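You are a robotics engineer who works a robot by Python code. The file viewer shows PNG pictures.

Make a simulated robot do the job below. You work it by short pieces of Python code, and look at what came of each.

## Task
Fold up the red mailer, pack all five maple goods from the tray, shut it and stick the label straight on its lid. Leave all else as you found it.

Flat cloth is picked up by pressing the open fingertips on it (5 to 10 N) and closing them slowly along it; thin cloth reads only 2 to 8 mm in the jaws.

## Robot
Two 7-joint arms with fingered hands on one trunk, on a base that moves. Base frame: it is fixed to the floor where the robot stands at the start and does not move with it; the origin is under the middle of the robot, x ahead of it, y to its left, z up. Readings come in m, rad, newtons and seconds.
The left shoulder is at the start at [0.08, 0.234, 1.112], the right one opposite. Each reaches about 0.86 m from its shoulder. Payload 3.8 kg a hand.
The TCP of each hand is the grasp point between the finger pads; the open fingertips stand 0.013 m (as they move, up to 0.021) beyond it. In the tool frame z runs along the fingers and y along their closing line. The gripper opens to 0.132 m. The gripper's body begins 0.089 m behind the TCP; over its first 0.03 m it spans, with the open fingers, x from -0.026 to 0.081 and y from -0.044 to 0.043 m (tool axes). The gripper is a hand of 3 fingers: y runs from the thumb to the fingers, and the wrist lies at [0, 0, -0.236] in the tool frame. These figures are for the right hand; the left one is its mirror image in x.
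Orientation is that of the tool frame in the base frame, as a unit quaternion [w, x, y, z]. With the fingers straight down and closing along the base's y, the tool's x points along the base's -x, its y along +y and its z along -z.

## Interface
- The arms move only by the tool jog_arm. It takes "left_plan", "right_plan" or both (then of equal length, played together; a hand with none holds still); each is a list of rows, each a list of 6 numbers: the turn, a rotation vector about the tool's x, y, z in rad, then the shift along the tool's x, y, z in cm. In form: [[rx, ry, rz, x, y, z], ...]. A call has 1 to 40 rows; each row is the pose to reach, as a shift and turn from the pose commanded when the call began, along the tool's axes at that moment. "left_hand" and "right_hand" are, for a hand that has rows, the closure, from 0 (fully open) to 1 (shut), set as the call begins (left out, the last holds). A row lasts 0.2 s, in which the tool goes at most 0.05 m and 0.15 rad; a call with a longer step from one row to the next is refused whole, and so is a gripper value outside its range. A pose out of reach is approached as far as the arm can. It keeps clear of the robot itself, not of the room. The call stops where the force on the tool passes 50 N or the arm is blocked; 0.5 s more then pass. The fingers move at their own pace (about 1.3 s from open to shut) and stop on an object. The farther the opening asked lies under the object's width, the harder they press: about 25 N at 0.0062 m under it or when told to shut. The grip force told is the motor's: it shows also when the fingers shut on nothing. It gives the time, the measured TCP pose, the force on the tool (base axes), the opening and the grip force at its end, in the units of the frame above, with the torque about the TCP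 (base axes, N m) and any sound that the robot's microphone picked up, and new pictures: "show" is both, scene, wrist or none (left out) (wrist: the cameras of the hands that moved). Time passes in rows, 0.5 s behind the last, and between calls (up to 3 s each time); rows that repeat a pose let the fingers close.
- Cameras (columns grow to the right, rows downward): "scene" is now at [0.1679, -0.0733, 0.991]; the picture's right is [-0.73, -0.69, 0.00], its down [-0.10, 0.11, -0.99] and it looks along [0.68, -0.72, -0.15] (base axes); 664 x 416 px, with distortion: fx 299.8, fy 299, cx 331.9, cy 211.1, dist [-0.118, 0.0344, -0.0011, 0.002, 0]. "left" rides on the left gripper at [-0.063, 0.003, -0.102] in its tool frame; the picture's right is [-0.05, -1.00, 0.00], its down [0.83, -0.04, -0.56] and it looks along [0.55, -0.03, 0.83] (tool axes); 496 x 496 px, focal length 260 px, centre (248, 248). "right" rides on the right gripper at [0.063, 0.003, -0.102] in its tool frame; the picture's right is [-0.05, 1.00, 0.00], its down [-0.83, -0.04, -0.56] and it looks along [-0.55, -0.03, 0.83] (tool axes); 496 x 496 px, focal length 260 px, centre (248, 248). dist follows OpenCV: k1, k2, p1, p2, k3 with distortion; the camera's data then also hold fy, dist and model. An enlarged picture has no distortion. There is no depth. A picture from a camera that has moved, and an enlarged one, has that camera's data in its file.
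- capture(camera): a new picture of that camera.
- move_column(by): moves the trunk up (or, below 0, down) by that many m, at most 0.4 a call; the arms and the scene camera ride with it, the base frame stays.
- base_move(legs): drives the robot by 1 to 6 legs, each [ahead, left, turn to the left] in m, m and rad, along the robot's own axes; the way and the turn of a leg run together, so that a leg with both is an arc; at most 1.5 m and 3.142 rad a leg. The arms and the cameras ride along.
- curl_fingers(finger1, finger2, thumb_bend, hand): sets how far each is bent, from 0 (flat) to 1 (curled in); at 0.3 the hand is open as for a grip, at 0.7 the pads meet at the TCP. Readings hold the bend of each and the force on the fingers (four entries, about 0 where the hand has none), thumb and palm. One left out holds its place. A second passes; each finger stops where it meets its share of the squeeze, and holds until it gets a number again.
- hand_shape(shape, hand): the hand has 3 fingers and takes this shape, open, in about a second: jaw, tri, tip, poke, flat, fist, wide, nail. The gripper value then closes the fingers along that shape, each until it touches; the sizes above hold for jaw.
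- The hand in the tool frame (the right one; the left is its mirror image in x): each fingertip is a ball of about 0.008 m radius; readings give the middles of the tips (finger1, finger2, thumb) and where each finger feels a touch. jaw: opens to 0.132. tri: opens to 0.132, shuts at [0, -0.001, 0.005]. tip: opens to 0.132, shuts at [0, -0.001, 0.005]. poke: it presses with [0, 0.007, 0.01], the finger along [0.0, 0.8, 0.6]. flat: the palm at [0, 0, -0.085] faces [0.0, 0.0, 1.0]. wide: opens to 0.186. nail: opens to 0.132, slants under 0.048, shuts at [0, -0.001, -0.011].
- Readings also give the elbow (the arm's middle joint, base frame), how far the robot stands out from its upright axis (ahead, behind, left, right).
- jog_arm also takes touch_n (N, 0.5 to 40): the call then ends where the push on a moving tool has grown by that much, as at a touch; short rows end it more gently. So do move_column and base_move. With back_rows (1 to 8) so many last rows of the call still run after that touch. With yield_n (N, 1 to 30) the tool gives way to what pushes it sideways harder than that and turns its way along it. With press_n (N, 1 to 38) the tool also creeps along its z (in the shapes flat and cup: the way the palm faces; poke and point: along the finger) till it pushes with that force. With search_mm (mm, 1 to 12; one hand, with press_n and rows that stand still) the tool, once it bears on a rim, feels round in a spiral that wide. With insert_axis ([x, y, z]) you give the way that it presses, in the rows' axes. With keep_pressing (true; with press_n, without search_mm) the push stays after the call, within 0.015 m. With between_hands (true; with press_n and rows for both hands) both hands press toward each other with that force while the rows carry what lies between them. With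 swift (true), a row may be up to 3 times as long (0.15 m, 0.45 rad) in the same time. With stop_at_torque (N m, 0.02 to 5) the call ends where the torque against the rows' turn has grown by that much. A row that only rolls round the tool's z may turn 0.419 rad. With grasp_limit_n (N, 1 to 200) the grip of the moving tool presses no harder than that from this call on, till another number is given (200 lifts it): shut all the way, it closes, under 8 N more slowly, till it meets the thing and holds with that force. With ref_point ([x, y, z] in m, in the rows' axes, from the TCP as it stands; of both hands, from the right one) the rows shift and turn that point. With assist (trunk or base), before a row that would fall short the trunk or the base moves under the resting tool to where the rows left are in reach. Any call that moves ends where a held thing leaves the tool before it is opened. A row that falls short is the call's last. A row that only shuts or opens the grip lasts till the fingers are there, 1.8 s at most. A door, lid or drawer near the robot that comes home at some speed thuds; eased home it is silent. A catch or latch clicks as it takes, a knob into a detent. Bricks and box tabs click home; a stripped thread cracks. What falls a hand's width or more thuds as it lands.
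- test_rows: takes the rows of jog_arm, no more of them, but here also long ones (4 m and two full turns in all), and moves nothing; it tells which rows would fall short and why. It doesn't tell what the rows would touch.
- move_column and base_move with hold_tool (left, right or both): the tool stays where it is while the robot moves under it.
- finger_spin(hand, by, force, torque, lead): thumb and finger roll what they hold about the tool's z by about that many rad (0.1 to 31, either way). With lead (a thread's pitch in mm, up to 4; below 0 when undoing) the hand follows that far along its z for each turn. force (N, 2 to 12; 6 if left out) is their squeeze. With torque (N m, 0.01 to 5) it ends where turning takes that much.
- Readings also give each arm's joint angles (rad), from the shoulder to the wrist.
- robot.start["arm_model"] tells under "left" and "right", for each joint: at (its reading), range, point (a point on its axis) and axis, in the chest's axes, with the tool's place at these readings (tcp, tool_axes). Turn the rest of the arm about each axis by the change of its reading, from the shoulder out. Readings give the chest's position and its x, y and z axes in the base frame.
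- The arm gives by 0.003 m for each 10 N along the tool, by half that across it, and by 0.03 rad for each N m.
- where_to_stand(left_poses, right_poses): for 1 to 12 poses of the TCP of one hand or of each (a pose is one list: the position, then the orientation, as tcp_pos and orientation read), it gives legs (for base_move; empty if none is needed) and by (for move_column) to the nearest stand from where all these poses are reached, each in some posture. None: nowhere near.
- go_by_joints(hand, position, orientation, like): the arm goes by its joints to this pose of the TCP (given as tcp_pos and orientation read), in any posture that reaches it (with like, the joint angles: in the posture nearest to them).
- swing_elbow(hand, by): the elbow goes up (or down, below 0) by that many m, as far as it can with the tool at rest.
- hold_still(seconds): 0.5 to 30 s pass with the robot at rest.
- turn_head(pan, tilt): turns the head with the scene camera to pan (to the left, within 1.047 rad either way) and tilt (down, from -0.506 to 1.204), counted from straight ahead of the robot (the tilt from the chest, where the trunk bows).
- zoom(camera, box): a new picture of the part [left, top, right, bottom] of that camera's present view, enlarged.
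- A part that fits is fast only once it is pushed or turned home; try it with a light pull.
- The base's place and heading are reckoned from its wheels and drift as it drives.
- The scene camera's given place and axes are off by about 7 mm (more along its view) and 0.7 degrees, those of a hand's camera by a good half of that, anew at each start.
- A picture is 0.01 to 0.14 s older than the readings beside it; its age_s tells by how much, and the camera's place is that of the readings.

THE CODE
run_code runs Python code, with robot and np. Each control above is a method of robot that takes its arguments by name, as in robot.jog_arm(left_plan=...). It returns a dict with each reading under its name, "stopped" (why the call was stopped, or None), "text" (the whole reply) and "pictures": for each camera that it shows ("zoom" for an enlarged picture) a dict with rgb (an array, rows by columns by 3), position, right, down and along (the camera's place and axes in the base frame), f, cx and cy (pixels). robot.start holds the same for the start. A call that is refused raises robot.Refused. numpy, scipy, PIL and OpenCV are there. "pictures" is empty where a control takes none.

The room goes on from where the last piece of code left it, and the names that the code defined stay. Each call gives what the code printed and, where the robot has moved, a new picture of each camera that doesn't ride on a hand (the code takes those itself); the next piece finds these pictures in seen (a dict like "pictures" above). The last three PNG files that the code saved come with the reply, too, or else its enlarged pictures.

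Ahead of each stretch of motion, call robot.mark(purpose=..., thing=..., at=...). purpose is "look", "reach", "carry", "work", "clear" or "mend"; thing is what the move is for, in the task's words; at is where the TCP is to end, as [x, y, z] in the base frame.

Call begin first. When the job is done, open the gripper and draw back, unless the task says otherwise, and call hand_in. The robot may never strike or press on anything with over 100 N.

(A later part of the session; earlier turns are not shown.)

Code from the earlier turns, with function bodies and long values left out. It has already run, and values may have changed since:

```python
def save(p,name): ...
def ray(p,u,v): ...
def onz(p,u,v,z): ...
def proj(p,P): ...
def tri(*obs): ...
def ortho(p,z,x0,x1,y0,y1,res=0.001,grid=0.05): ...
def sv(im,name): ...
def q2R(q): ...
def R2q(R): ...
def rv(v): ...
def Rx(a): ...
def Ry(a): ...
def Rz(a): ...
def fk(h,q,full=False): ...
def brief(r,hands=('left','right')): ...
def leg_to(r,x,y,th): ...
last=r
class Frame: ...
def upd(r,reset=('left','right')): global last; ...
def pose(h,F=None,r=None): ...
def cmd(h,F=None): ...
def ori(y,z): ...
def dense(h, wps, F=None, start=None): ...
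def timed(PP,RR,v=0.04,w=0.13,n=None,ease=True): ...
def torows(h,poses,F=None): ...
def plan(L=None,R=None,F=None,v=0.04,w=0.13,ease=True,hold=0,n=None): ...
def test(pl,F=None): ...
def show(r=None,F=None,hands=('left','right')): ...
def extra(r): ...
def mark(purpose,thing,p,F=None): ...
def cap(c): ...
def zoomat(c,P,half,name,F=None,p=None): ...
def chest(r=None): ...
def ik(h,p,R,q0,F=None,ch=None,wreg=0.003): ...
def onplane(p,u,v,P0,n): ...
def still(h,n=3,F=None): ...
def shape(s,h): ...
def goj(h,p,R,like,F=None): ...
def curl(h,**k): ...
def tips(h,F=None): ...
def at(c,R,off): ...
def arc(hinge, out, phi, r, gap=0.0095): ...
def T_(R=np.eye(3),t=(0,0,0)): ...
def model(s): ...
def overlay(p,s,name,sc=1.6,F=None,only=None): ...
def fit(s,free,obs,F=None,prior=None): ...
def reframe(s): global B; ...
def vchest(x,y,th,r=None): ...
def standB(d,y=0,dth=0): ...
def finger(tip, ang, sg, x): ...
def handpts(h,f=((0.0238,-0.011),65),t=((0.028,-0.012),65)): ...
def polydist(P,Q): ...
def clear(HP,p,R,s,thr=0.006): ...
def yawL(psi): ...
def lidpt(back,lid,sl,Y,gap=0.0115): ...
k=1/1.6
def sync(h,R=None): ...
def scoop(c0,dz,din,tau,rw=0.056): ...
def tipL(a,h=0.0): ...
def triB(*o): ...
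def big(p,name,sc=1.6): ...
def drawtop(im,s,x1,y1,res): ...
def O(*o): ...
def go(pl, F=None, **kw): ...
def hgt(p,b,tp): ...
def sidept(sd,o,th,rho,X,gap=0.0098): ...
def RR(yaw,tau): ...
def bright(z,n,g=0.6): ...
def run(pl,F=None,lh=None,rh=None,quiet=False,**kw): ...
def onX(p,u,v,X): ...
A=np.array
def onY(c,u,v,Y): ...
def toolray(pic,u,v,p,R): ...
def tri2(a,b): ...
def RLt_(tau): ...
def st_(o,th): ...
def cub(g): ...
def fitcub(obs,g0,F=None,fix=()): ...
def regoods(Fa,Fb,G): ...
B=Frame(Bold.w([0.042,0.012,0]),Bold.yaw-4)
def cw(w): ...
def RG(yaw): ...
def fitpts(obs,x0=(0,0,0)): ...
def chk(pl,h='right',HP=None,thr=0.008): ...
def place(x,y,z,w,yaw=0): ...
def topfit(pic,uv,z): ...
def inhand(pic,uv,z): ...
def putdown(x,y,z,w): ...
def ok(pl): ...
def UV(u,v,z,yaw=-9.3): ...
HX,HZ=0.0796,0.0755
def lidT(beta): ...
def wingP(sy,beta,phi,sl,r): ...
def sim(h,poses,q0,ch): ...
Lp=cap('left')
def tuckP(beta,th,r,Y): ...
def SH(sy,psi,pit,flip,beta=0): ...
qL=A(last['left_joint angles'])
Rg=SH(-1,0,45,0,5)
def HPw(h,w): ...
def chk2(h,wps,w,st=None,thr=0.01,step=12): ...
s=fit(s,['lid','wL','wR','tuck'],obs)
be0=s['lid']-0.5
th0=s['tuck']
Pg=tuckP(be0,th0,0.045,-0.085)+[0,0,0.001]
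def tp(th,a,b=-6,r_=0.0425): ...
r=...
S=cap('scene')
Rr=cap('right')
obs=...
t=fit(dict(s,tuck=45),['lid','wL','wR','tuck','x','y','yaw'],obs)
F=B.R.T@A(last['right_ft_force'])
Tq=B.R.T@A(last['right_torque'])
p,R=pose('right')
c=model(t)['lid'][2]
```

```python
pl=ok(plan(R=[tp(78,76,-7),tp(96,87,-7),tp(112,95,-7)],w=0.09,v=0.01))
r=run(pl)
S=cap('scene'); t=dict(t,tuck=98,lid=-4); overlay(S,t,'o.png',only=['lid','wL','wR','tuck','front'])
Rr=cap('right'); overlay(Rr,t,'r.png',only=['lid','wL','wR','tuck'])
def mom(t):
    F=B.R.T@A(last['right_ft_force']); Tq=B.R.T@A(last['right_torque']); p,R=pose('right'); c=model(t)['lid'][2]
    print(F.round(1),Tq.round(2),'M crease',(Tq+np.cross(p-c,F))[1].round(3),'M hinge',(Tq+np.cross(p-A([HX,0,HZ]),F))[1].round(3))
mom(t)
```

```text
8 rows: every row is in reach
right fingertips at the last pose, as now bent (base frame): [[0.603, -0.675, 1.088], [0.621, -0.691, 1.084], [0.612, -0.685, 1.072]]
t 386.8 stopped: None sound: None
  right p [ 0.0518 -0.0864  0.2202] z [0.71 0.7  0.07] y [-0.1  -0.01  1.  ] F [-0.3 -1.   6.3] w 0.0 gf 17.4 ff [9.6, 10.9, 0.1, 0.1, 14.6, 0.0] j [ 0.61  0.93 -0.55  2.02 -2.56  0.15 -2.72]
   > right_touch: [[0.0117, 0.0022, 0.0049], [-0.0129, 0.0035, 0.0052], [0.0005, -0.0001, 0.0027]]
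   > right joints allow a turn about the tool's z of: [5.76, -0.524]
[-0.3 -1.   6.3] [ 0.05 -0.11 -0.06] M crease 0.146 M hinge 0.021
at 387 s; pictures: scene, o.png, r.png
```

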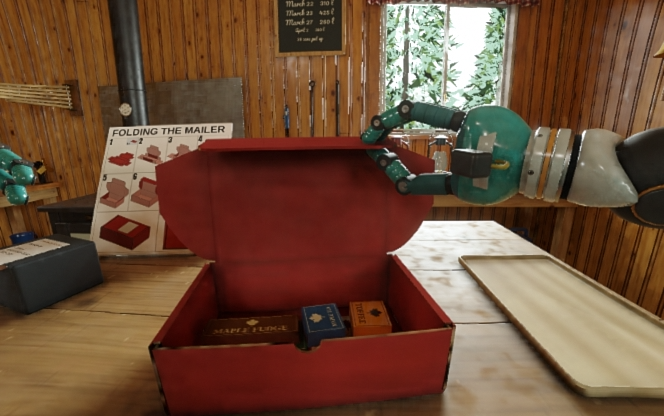

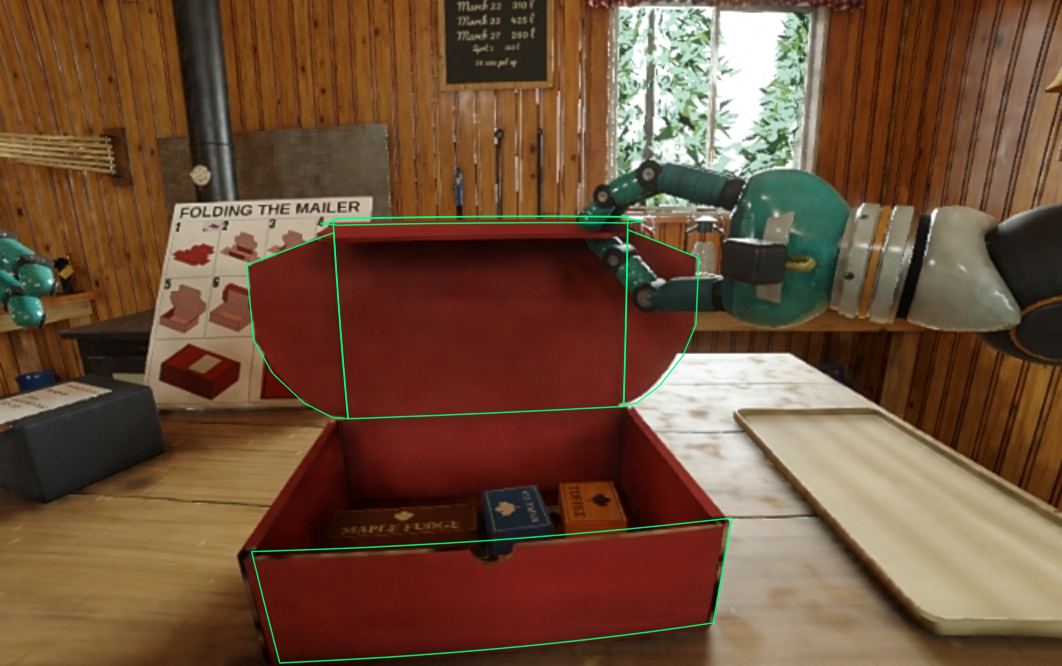

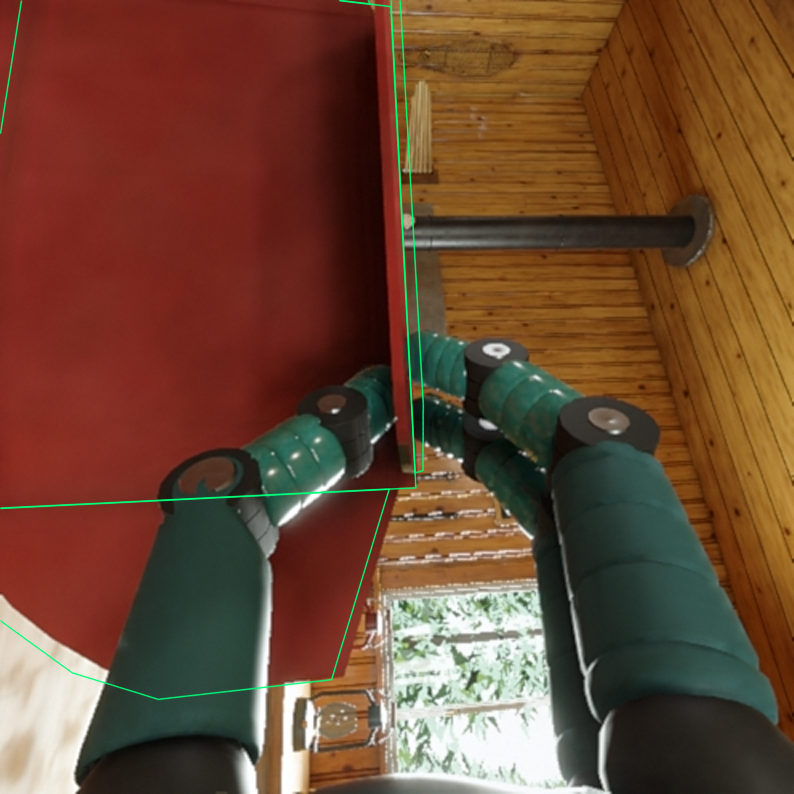

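```python
s=dict(s,lid=-7,tuck=68,wL=0,wR=0)
PIT=48
def wp(sy,b,ph,psi,bb=None,r_=0.045,sl=0.106,pit=None):
    R=SH(sy,psi,pit or PIT,0,b if bb is None else bb); return (wingP(sy,b,ph,sl,r_)-0.0045*R[:,2],R)
seq=[(-7,0,12),(-6,20,35),(-5,45,58),(-4,75,72),(-3,102,72),(12,102,72),(28,102,70),(45,102,65)]
for h,sy,q0 in (('right',-1,A([1.3,0.9,-0.8,1.1,-1.2,1.5,-2.5])),('left',1,qL)):
    print(h)
    for o in sim(h,[wp(sy,*q) for q in seq],q0,None): print('  ',*o)
p,R=cmd('right')
preR=(wp(-1,-7,0,12)[0]-0.055*wp(-1,-7,0,12)[1][:,2],wp(-1,-7,0,12)[1]); preL=(wp(1,-7,0,12)[0]-0.055*wp(1,-7,0,12)[1][:,2],wp(1,-7,0,12)[1])
print(preR[0],preL[0])
pl={'right':[(p-0.05*R[:,2],R),preR]+[wp(-1,*q) for q in seq],'left':[cmd('left'),preL]+[wp(1,*q) for q in seq]}
r_=test(pl)
for q in seq:
    st=dict(s,lid=q[0]+0.5,wL=q[1],wR=q[1]); print(q,clear(HPw('right',0.003),*wp(-1,*q),st,0.012))
```

```text
right
   [ 1.33  0.92 -0.82  1.12 -1.17  1.44 -2.46] 0.0 0.0 [-0.2  -0.4   0.31]
   [ 1.26  1.12 -0.85  1.6  -1.38  1.13 -1.84] 0.0 0.0 [-0.24 -0.45  0.32]
   [ 1.3   1.18 -0.93  1.92 -1.79  1.1  -1.08] 0.0 0.0 [-0.25 -0.46  0.33]
   [ 1.45  1.14 -1.09  2.05 -2.01  1.2  -0.59] 0.0 0.0 [-0.23 -0.44  0.35]
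   [ 1.55  1.11 -1.21  2.06 -2.04  1.17 -0.49] 0.0 0.0 [-0.22 -0.43  0.37]
   [ 1.34  1.13 -1.17  2.33 -2.53  1.25 -0.28] 0.0 0.0 [-0.23 -0.44  0.33]
   [ 0.66  0.85 -0.6   2.42 -2.86  1.31 -0.81] 0.0087 0.11 [-0.31 -0.43  0.14]
   [-0.08 -0.2  -0.14  2.34 -2.84  0.76 -2.34] 0.0 0.0 [-0.52 -0.15  0.  ]
left
   [ 1.36  0.97 -0.92  1.23 -1.11  1.33 -2.38] 0.0 0.0 [-0.19  0.44  0.32]
   [ 1.33  1.15 -0.97  1.67 -1.39  1.04 -1.72] 0.0 0.0 [-0.22  0.48  0.33]
   [ 1.39  1.17 -1.04  1.96 -1.84  1.08 -0.93] 0.0 0.0 [-0.22  0.48  0.35]
   [ 1.55  1.1  -1.2   2.06 -2.03  1.21 -0.45] 0.0 0.0 [-0.2   0.45  0.37]
   [ 1.65  1.07 -1.32  2.07 -2.06  1.17 -0.36] 0.0 0.0 [-0.19  0.44  0.39]
   [ 1.56  1.07 -1.39  2.32 -2.55  1.28 -0.08] 0.0 0.0 [-0.19  0.45  0.36]
   [ 2.41  0.34 -2.57  2.4  -2.86  1.36  1.23] 0.006 0.072 [-0.2   0.18  0.53]
   [ 2.13  0.15 -2.57  2.33 -2.86  1.89  1.19] 0.0133 0.122 [-0.17  0.14  0.43]
[ 0.0897 -0.1954  0.2256] [0.0897 0.1954 0.2256]
10 rows: left hand would fall short: row 9, 10 (row 9: joint 5 at its end (1 is at the shoulder); short by 0.015 m and 0.14 rad; another posture of the arm reaches the last pose; with assist the robot looks for a place from which the rows are in reach)
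right hand would fall short: row 9, 10 (row 9: joint 5 at its end (1 is at the shoulder); short by 0.014 m and 0.14 rad; another posture of the arm reaches the last pose; with assist the robot looks for a place from which the rows are in reach)
left fingertips at the last pose, as now bent (base frame): [[0.522, -0.483, 1.0], [0.521, -0.476, 0.977], [0.508, -0.532, 0.971]]
right fingertips at the last pose, as now bent (base frame): [[0.532, -0.713, 0.993], [0.533, -0.72, 0.97], [0.527, -0.704, 0.977]]
(-7, 0, 12) f1tip-wR:3 f21-wR:10 f2tip-wR:-1 thtip-wR:2
(-6, 20, 35) f1tip-wR:4 f21-wR:9 f2tip-wR:-1 thtip-wR:2
(-5, 45, 58) f1tip-wR:3 f21-wR:10 f2tip-wR:-1 thtip-wR:2
(-4, 75, 72) f1tip-wR:1 f2tip-wR:2 thtip-wR:2
(-3, 102, 72) f11-wR:11 f1tip-wR:-4 f2tip-wR:5 th1-wR:7 thtip-wR:1
(12, 102, 72) f11-wR:11 f1tip-wR:-4 f2tip-wR:5 th1-wR:7 thtip-wR:1
(28, 102, 70) f11-wR:11 f1tip-wR:-5 f2tip-wR:5 th1-wR:6 thtip-wR:1
(45, 102, 65) f11-wR:10 f1tip-wR:-6 f2tip-wR:5 th1-wR:5 thtip-wR:0
at 387 s; pictures: scene
```

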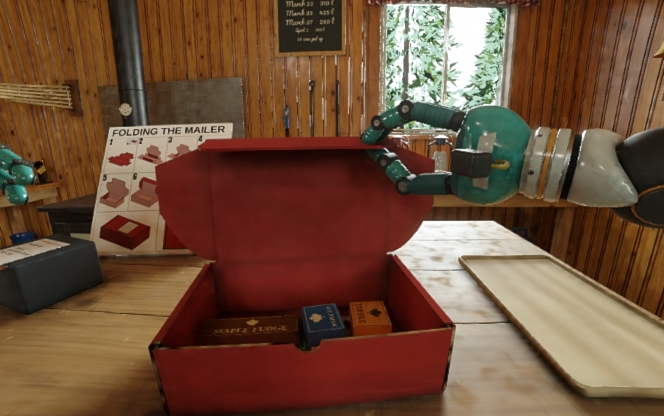

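```python
for tail in ([(12,102,68,10),(28,102,62,15),(48,102,58,15)],[(12,102,68,10),(28,102,62,12),(48,102,60,8)],[(12,102,68,12),(28,102,58,22),(48,102,52,26)]):
    seq=[(-7,0,12),(-6,20,35),(-5,45,58),(-4,75,70),(-3,102,70)]+tail
    pl={'right':[(p-0.05*R[:,2],R),preR]+[wp(-1,*q) for q in seq],'left':[cmd('left'),preL]+[wp(1,*q) for q in seq]}
    print(test(pl)['text'][:0])
    for h,sy,q0 in (('right',-1,A([1.3,0.9,-0.8,1.1,-1.2,1.5,-2.5])),('left',1,qL)): print(h,*sim(h,[wp(sy,*q) for q in seq],q0,None)[-1])
    for q in tail:
        st=dict(s,lid=q[0]+0.5,wL=q[1],wR=q[1]); print(q,clear(HPw('right',0.003),*wp(-1,*q),st,0.015))
```

```text
10 rows: every row is in reach
left fingertips at the last pose, as now bent (base frame): [[0.531, -0.485, 0.987], [0.52, -0.476, 0.968], [0.499, -0.531, 0.97]]
right fingertips at the last pose, as now bent (base frame): [[0.537, -0.711, 0.984], [0.528, -0.721, 0.964], [0.524, -0.705, 0.973]]

right [ 0.63  0.89 -0.59  2.4  -2.66  1.26 -0.96] 0.0 0.0 [-0.32 -0.44  0.15]
left [ 0.81  0.93 -0.82  2.42 -2.75  1.31 -0.72] 0.0 0.0 [-0.26  0.47  0.18]
(12, 102, 68, 10) f11-wR:10 f1tip-wR:-5 f2tip-wR:5 th1-wR:6 thtip-wR:1
(28, 102, 62, 15) f11-wR:8 f1tip-wR:-7 f2tip-wR:5 th1-wR:4 thtip-wR:-0
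(48, 102, 58, 15) f11-wR:6 f1tip-wR:-8 f2tip-wR:6 th1-wR:4 thtip-wR:-0 th0-tuck:-3 th1-tuck:11
10 rows: every row is in reach
left fingertips at the last pose, as now bent (base frame): [[0.532, -0.484, 0.985], [0.518, -0.476, 0.967], [0.5, -0.531, 0.972]]
right fingertips at the last pose, as now bent (base frame): [[0.538, -0.711, 0.983], [0.526, -0.721, 0.965], [0.524, -0.704, 0.973]]

right [ 0.84  1.03 -0.76  2.38 -2.51  1.25 -0.75] 0.0 0.0 [-0.29 -0.46  0.21]
left [ 1.03  1.02 -0.98  2.39 -2.57  1.28 -0.53] 0.0 0.0 [-0.23  0.48  0.24]
(12, 102, 68, 10) f11-wR:10 f1tip-wR:-5 f2tip-wR:5 th1-wR:6 thtip-wR:1
(28, 102, 62, 12) f11-wR:8 f1tip-wR:-7 f2tip-wR:5 th1-wR:4 thtip-wR:-0
(48, 102, 60, 8) f11-wR:6 f1tip-wR:-8 f2tip-wR:6 th1-wR:5 thtip-wR:-0 th0-tuck:-6 th1-tuck:7
10 rows: left hand would fall short: row 10 (row 10: joint 5 at its end (1 is at the shoulder); short by 0.031 m and 0.087 rad; another posture of the arm reaches the last pose; with assist the robot looks for a place from which the rows are in reach)
left fingertips at the last pose, as now bent (base frame): [[0.53, -0.488, 0.992], [0.523, -0.477, 0.971], [0.498, -0.529, 0.966]]
right fingertips at the last pose, as now bent (base frame): [[0.535, -0.71, 0.986], [0.531, -0.721, 0.965], [0.524, -0.705, 0.972]]

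right [ 0.3   0.48 -0.27  2.4  -2.75  1.22 -1.62] 0.0 0.0 [-0.4  -0.36  0.04]
left [ 0.31  0.39 -0.32  2.41 -2.86  1.29 -1.6 ] 0.0015 0.019 [-0.38  0.37  0.03]
(12, 102, 68, 12) f11-wR:10 f1tip-wR:-5 f2tip-wR:5 th1-wR:6 thtip-wR:1
(28, 102, 58, 22) f11-wR:7 f1tip-wR:-8 f2tip-wR:5 th1-wR:2 thtip-wR:-1
(48, 102, 52, 26) f11-wR:5 f1tip-wR:-7 f2tip-wR:5 th1-wR:0 thtip-wR:-1 th0-tuck:12
at 387 s; pictures: scene
```

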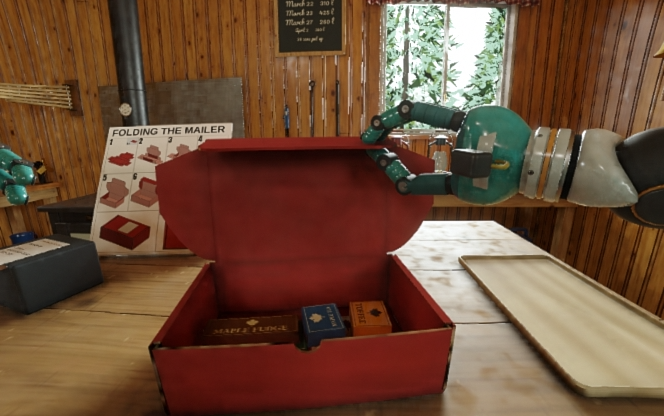

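```python
SL=0.100
def wp(sy,b,ph,psi,bb=None,r_=0.045,sl=None,pit=None):
    R=SH(sy,psi,pit or PIT,0,b if bb is None else bb); return (wingP(sy,b,ph,sl or SL,r_)-0.0045*R[:,2],R)
def pre(sy): P,R=wp(sy,-7,0,12); return P-0.05*R[:,2],R
p,R=cmd('right')
mark('clear','red mailer tuck flap',p-0.05*R[:,2]+[0,0,0.03])
r=go(plan(R=[tp(92,84,-7)],hold=1),rh=cw(0.045),grasp_limit_n=200)
p,R=cmd('right')
wR=[(p-0.025*R[:,2]+[0,-0.025,0.008],SH(-1,0,45,0,72)),(A([0.025,-0.195,0.25]),SH(-1,5,46,0,35)),(A([0.06,-0.215,0.24]),SH(-1,10,48,0,5)),pre(-1)]
wL=[(A([0.055,0.24,0.225]),SH(1,8,42,0,-4)),pre(1)]
chk2('right',wR,0.045,thr=0.006); chk2('left',wL,0.045,thr=0.006)
S=cap('scene'); overlay(S,s,'o.png',only=['lid','wL','wR','tuck','front'])
```

```text
t 388.1 stopped: None sound: None
  right p [ 0.0528 -0.0864  0.2305] z [ 0.71  0.7  -0.07] y [ 0.11 -0.    0.99] F [-0.9 -0.6 -0.4] w 0.0487 gf 0.0 ff [0.1, 0.1, 0.1, 0.0, 0.0, 0.0] j [ 0.71  1.02 -0.57  2.07 -2.4   0.34 -2.6 ]
   > right joints allow a turn about the tool's z of: [5.236, -0.873]
   near [ 0.053 -0.085  0.232] f1tip-tuck:-1 f2tip-tuck:5
   near [ 0.05  -0.093  0.234] f1tip-tuck:-1 f2tip-tuck:5
   near [ 0.046 -0.1    0.236] f1tip-tuck:-0 f2tip-tuck:5
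   near [ 0.043 -0.107  0.238] f1tip-tuck:2
at 388 s; pictures: scene, o.png
```

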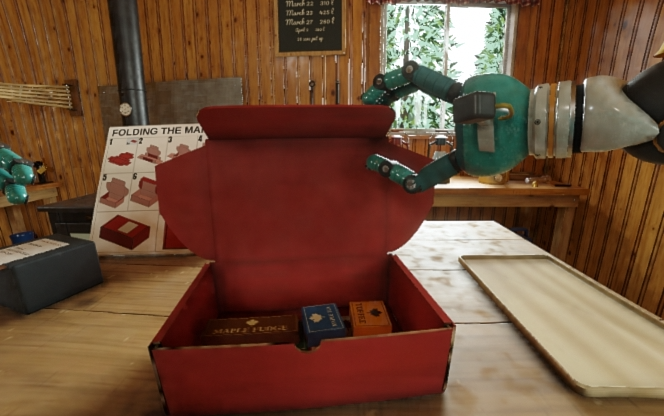

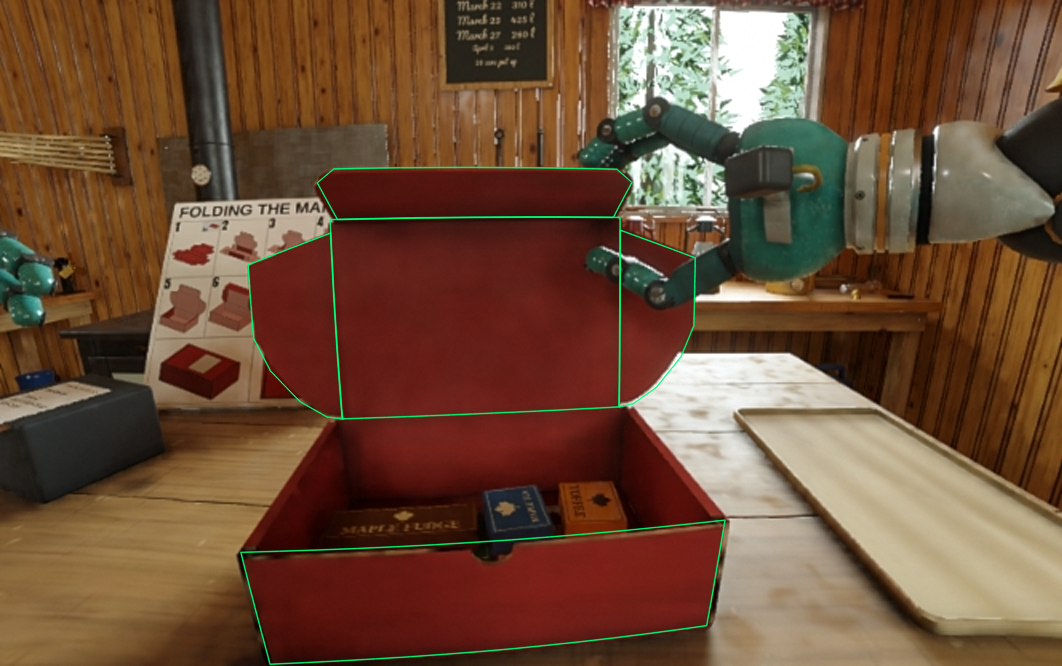

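```python
wR[0]=(p-0.025*R[:,2]+[0,-0.025,0.014],SH(-1,0,45,0,72))
mark('reach','red mailer lid wings',pre(-1)[0])
r=go(ok(plan(L=wL,R=wR)),lh=cw(0.035),rh=cw(0.045))
Rr=cap('right'); overlay(Rr,s,'r.png',only=['lid','wL','wR','tuck','aR'])
Lp=cap('left'); overlay(Lp,s,'l.png',only=['lid','wL','wR','tuck','aL'])
S=cap('scene')
```

```text
14 rows: every row is in reach
left fingertips at the last pose, as now bent (base frame): [[0.653, -0.411, 1.078], [0.646, -0.394, 1.062], [0.595, -0.418, 1.077]]
right fingertips at the last pose, as now bent (base frame): [[0.691, -0.785, 1.075], [0.681, -0.801, 1.06], [0.621, -0.784, 1.076]]
t 392.1 stopped: None sound: None
  left p [0.0872 0.1927 0.2147] z [ 0.05 -0.65 -0.76] y [ 0.97  0.21 -0.12] F [ 0.6 -0.2  0. ] w 0.0338 gf 0.1 ff [0.0, 0.0, 0.0, 0.0, 0.0, 0.0] j [ 1.43  1.06 -0.98  1.22 -1.01  1.37 -2.42]
  right p [ 0.0873 -0.1935  0.2131] z [ 0.05  0.66 -0.75] y [ 0.97 -0.21 -0.12] F [ 0.2 -0.8  0.2] w 0.0462 gf 0.0 ff [0.0, 0.0, 0.0, 0.0, 0.0, 0.0] j [ 1.42  1.02 -0.94  1.1  -1.03  1.46 -2.51]
   > left joints allow a turn about the tool's z of: [0.524, -6.109]
   > right joints allow a turn about the tool's z of: [6.109, -0.524]
at 392 s; pictures: scene, r.png, l.png
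```

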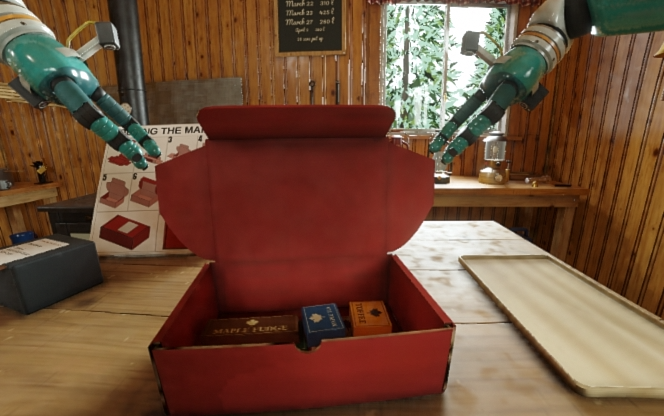

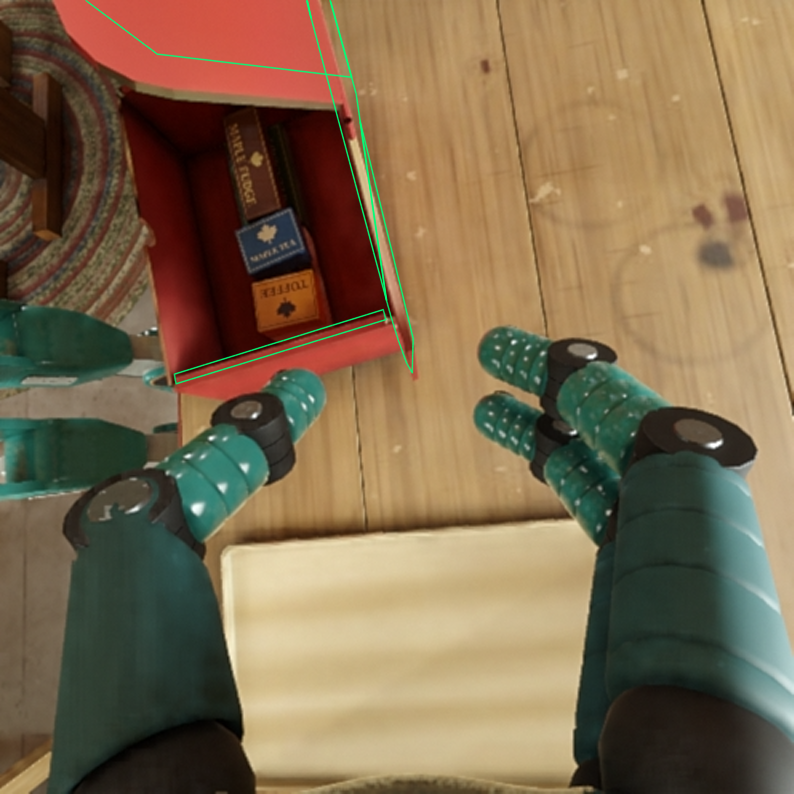

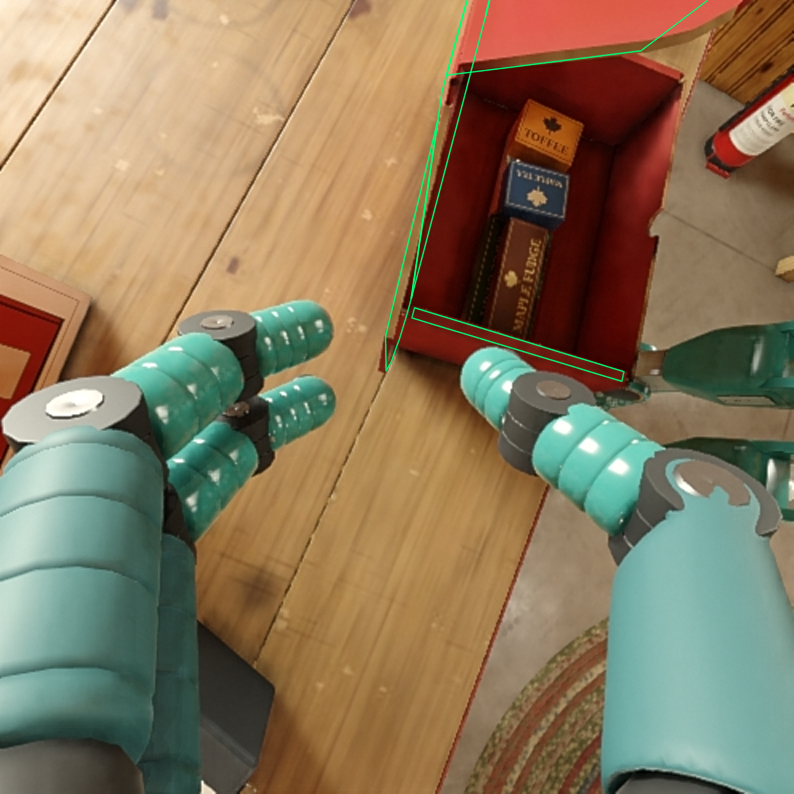

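```python
OY=A([0,-0.0015,0.001])
def W2(q,**kw): 
    L=wp(1,*q,**kw); R=wp(-1,*q,**kw); return (L[0]+OY,L[1]),(R[0]+OY,R[1])
def WP(seq,**kw):
    z=[W2(q) for q in seq]; return plan(L=[a for a,b in z],R=[b for a,b in z],**kw)
mark('reach','red mailer lid wings',W2((-7.5,0,12))[1][0])
r=go(ok(WP([(-7.5,0,12)],v=0.025)),lh=cw(0.025),rh=cw(0.025))
mark('work','red mailer lid wings',W2((-3,104,70))[1][0])
r=go(WP([(-7.5,0,12)],hold=1),lh=1.0,rh=1.0,grasp_limit_n=18)
S=cap('scene'); big(S,'s.png')
```

```text
4 rows: every row is in reach
left fingertips at the last pose, as now bent (base frame): [[0.658, -0.446, 1.04], [0.651, -0.429, 1.025], [0.604, -0.451, 1.04]]
right fingertips at the last pose, as now bent (base frame): [[0.685, -0.752, 1.039], [0.681, -0.77, 1.023], [0.621, -0.753, 1.04]]
t 393.4 stopped: None sound: None
  left p [0.0925 0.1581 0.1778] z [ 0.04 -0.65 -0.76] y [ 0.97  0.21 -0.13] F [-0.1 -0.8  0. ] w 0.0251 gf 0.1 ff [0.0, 0.0, 0.1, 0.0, 0.0, 0.0] j [ 1.4   0.99 -1.01  1.23 -1.06  1.29 -2.4 ]
  right p [ 0.0923 -0.1604  0.1777] z [ 0.04  0.66 -0.75] y [ 0.97 -0.21 -0.13] F [ 0.1 -0.   0.7] w 0.0242 gf 0.1 ff [0.0, 0.0, 0.0, 0.0, 0.1, 0.1] j [ 1.4   0.97 -0.99  1.12 -1.04  1.37 -2.5 ]
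   > left joints allow a turn about the tool's z of: [0.524, -6.109]
   > right joints allow a turn about the tool's z of: [6.109, -0.524]
t 395.2 stopped: None sound: None
  left p [0.0926 0.1582 0.1776] z [ 0.04 -0.65 -0.76] y [ 0.97  0.21 -0.12] F [ 0.8 -1.7  1. ] w 0.0014 gf 18.1 ff [6.0, 8.3, 0.1, 0.0, 14.0, 0.1] j [ 1.4   0.99 -1.01  1.23 -1.06  1.29 -2.4 ]
  right p [ 0.0921 -0.1616  0.1771] z [ 0.04  0.66 -0.75] y [ 0.97 -0.21 -0.13] F [-0.2  1.2 -0.1] w 0.001 gf 18.1 ff [7.1, 7.6, 0.1, 0.0, 14.5, 0.0] j [ 1.4   0.97 -0.99  1.12 -1.04  1.37 -2.5 ]
   > left_touch: [[-0.0107, -0.0004, 0.004], [0.0122, 0.003, 0.005], [-0.0014, -0.0016, 0.0037]]
   > right_touch: [[0.0112, -0.0005, 0.0038], [-0.0113, 0.0027, 0.0041], [0.0013, -0.0023, 0.0039]]
   > left joints allow a turn about the tool's z of: [0.524, -6.109]
   > right joints allow a turn about the tool's z of: [6.109, -0.524]
at 395 s; pictures: scene, s.png
```

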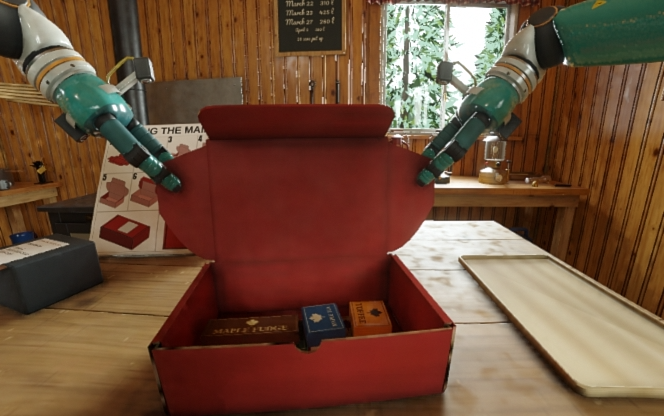

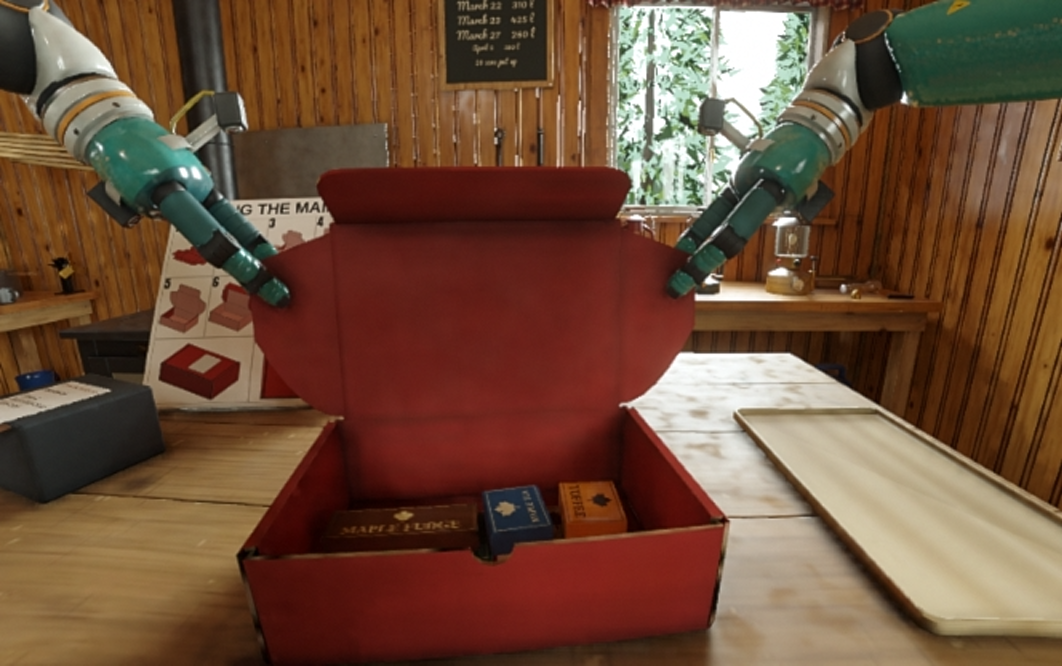

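```python
r=run(ok(WP([(-7.5,12,30),(-7.5,30,48),(-7.5,52,63),(-7.5,78,70)],w=0.1,v=0.012)))
S=cap('scene'); t=dict(s,wL=68,wR=68,lid=-6); overlay(S,t,'o.png',only=['lid','wL','wR','tuck','front'])
Rr=cap('right'); overlay(Rr,t,'r.png',only=['lid','wL','wR','tuck','aR'])
Lp=cap('left'); overlay(Lp,t,'l.png',only=['lid','wL','wR','tuck','aL'])
```

```text
12 rows: every row is in reach
left fingertips at the last pose, as now bent (base frame): [[0.599, -0.48, 1.049], [0.581, -0.473, 1.034], [0.585, -0.49, 1.044]]
right fingertips at the last pose, as now bent (base frame): [[0.617, -0.725, 1.048], [0.601, -0.736, 1.033], [0.603, -0.717, 1.043]]
t 398.1 stopped: None sound: None
  left p [0.047  0.1214 0.1843] z [ 0.54 -0.22 -0.81] y [ 0.33  0.94 -0.04] F [ 0.7  3.9 -0.3] w 0.0022 gf 17.9 ff [10.8, 8.0, 0.0, 0.0, 14.5, 0.0] j [ 1.63  1.11 -1.29  2.   -1.92  1.14 -0.52]
  right p [ 0.048  -0.128   0.1839] z [ 0.53  0.22 -0.82] y [ 0.33 -0.94 -0.04] F [-0.3 -3.8 -1.6] w 0.0005 gf 17.8 ff [9.9, 8.0, 0.0, 0.0, 14.1, 0.0] j [ 1.56  1.16 -1.23  1.98 -1.88  1.11 -0.65]
   > left_touch: [[-0.0119, 0.0035, 0.0047], [0.0114, 0.0011, 0.0035], [0.001, -0.0019, 0.0029]]
   > right_touch: [[0.0117, 0.0023, 0.0048], [-0.011, 0.0018, 0.0042], [0.0001, -0.0016, 0.0028]]
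   > left joints allow a turn about the tool's z of: [2.618, -4.189]
   > right joints allow a turn about the tool's z of: [4.189, -2.443]
at 398 s; pictures: scene, o.png, r.png, l.png
```

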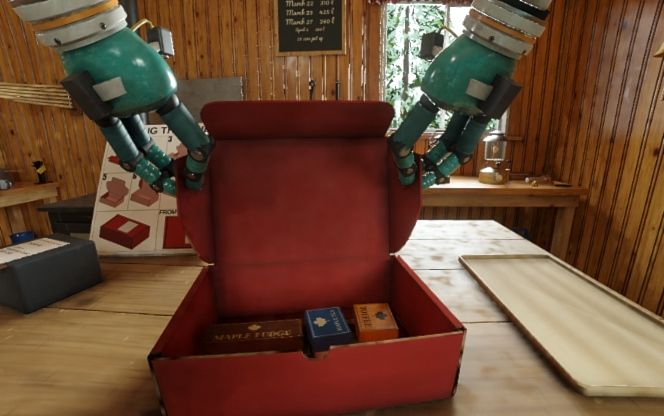

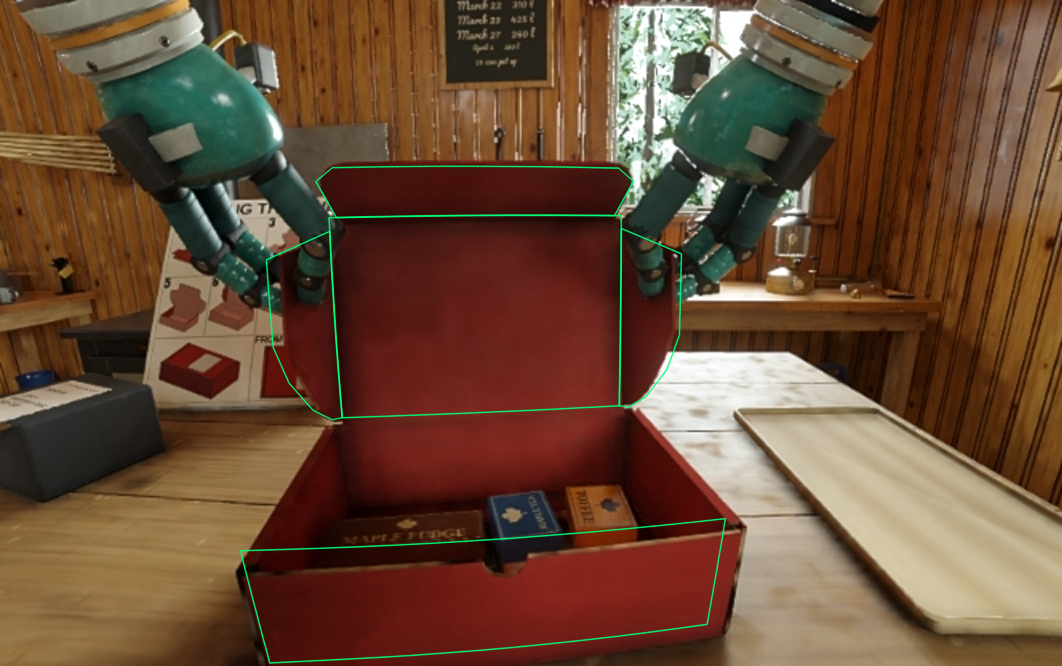

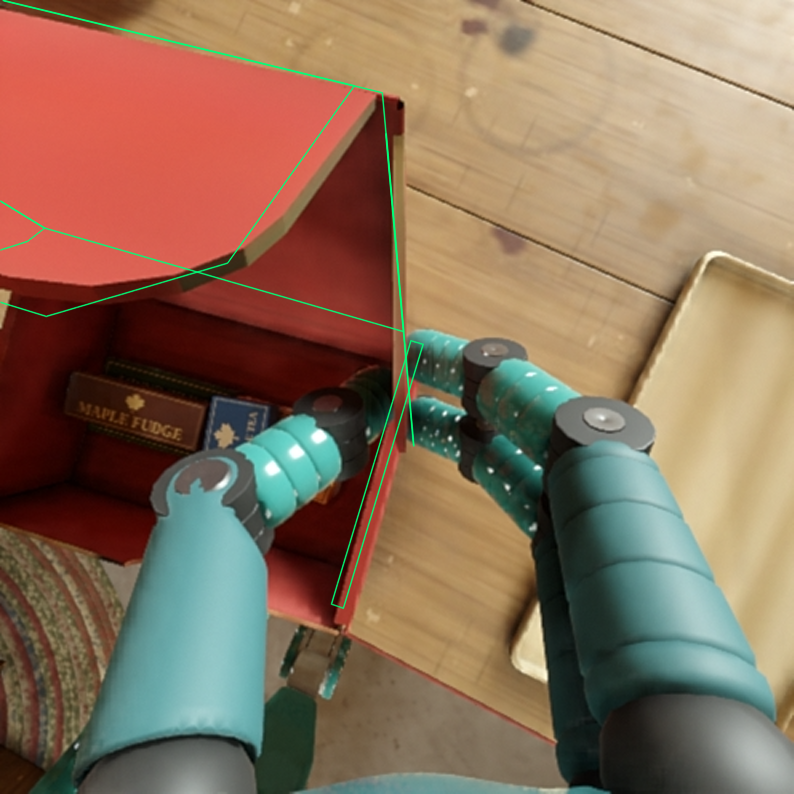

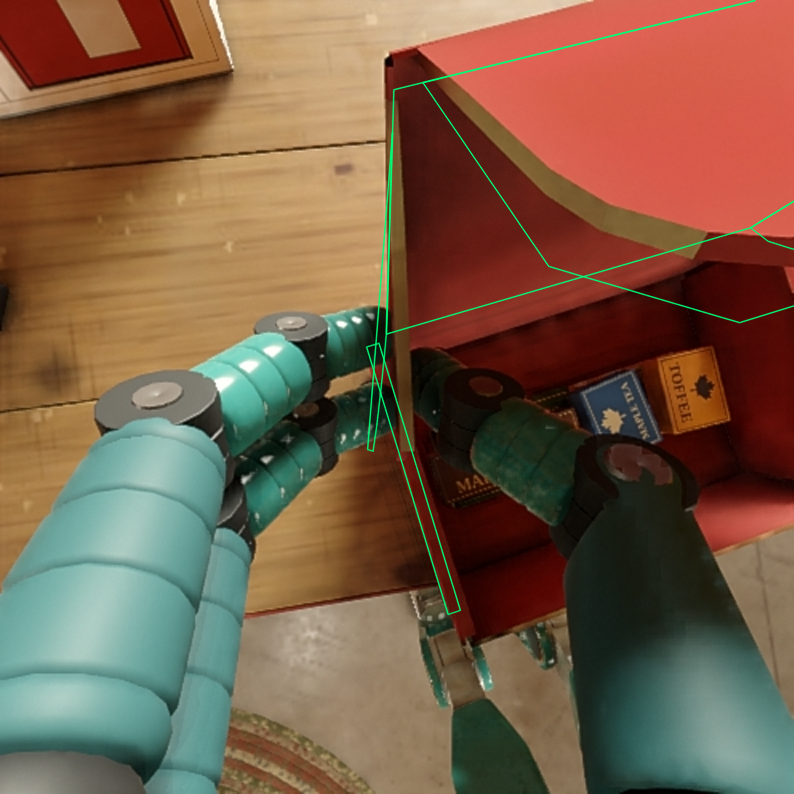

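```python
print(model(s)['front'].round(3), model(s)['aR'].round(3))
obs=[(S,'front',3,243*k,570*k),(S,'front',2,741*k,527*k),(S,'lid',0,343*k,423*k),(S,'lid',1,624*k,410*k),(Rr,'lid',2,399*k,102*k),(Lp,'lid',3,391*k,58*k),(Rr,'wR',5,400*k,450*k),(Lp,'wL',5,406*k,450*k),(S,'wL',5,282*k,256*k),(S,'wR',5,674*k,250*k),(Rr,'front',2,347*k,630*k),(Lp,'front',3,468*k,643*k)]
t=fit(t,['x','y','yaw','lid','wL','wR'],obs)
overlay(S,t,'o.png',only=['lid','wL','wR','tuck','front']);overlay(Rr,t,'r.png',only=['lid','wL','wR','front','aR']);overlay(Lp,t,'l.png',only=['lid','wL','wR','front','aL'])
```

```text
[[-0.079  0.121  0.003]
 [-0.079 -0.121  0.003]
 [-0.08  -0.121  0.076]
 [-0.08   0.121  0.076]] [[-0.076 -0.124  0.075]
 [ 0.076 -0.124  0.075]
 [ 0.076 -0.117  0.075]
 [-0.076 -0.117  0.075]]
{'x': -0.0097, 'y': -0.0042, 'yaw': 0.6, 'lid': -10.5, 'wL': 73.8, 'wR': 75.1} res mm [2.4 0.6 0.6 1.6 2.8 5.  2.6 1.4 2.5 2.  4.5 3.2]
at 398 s; pictures: o.png, r.png, l.png
```

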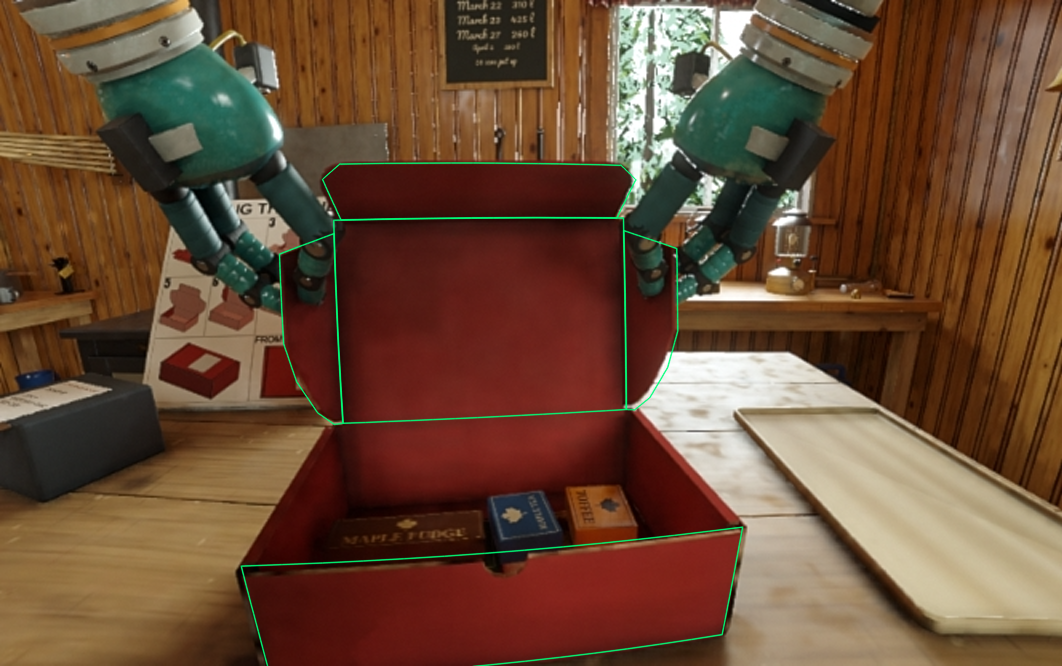

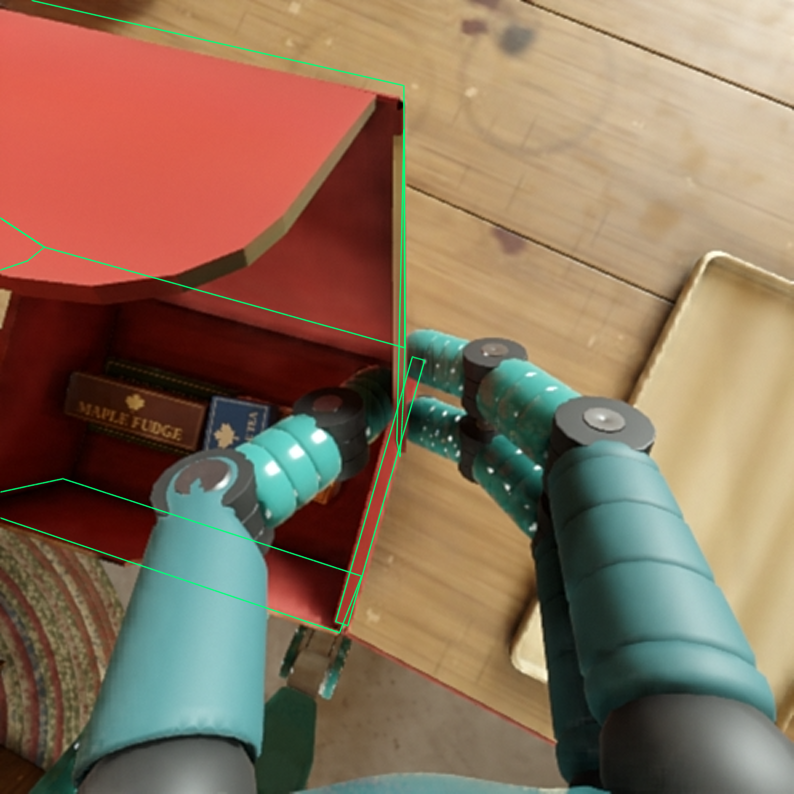

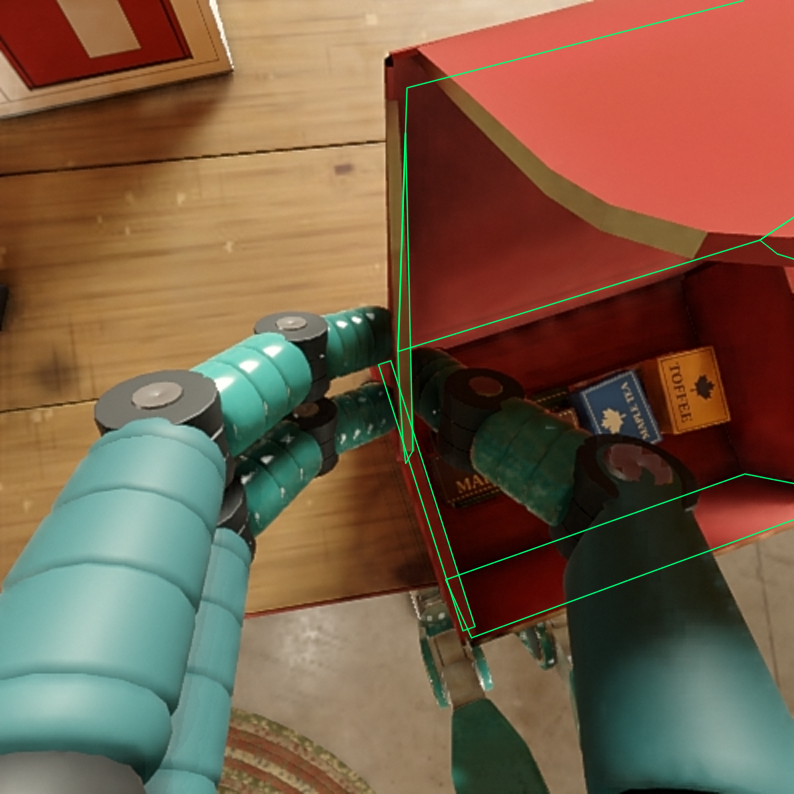

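```python
OY=A([0,-0.003,-0.001])
r=run(ok(WP([(-7.5,92,71),(-6,103,71),(2,104,70,0)],w=0.1,v=0.01)))
S=cap('scene'); t=dict(t,wL=98,wR=98,lid=0); overlay(S,t,'o.png',only=['lid','wL','wR','tuck','front'])
Rr=cap('right'); overlay(Rr,t,'r.png',only=['lid','wL','wR','aR'])
Lp=cap('left'); overlay(Lp,t,'l.png',only=['lid','wL','wR','aL'])
```

```text
5 rows: every row is in reach
left fingertips at the last pose, as now bent (base frame): [[0.585, -0.501, 1.041], [0.566, -0.497, 1.026], [0.57, -0.513, 1.034]]
right fingertips at the last pose, as now bent (base frame): [[0.601, -0.71, 1.04], [0.583, -0.717, 1.025], [0.585, -0.701, 1.034]]
t 399.5 stopped: None sound: None
  left p [0.0298 0.1044 0.1805] z [ 0.65 -0.21 -0.73] y [0.32 0.95 0.01] F [-1.7 13.2  7.8] w 0.002 gf 17.6 ff [21.5, 6.6, 0.0, 0.0, 15.1, 0.0] j [ 1.6   1.08 -1.31  2.14 -2.18  1.19 -0.3 ]
  right p [ 0.0296 -0.1096  0.179 ] z [ 0.64  0.21 -0.73] y [ 0.32 -0.95  0.  ] F [ -0.1 -10.3   6.7] w 0.0012 gf 18.3 ff [21.5, 4.9, 0.0, 0.1, 16.3, 0.0] j [ 1.52  1.15 -1.24  2.15 -2.16  1.14 -0.42]
   > left_touch: [[-0.015, 0.01, 0.0108], [0.0095, 0.0009, 0.0071], [0.0025, -0.0021, 0.0014]]
   > right_touch: [[0.0141, 0.0089, 0.0088], [-0.0098, -0.0002, 0.0052], [-0.0023, -0.0016, 0.0028]]
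   > left joints allow a turn about the tool's z of: [3.665, -4.189]
   > right joints allow a turn about the tool's z of: [4.363, -3.491]
at 400 s; pictures: scene, o.png, r.png, l.png
```

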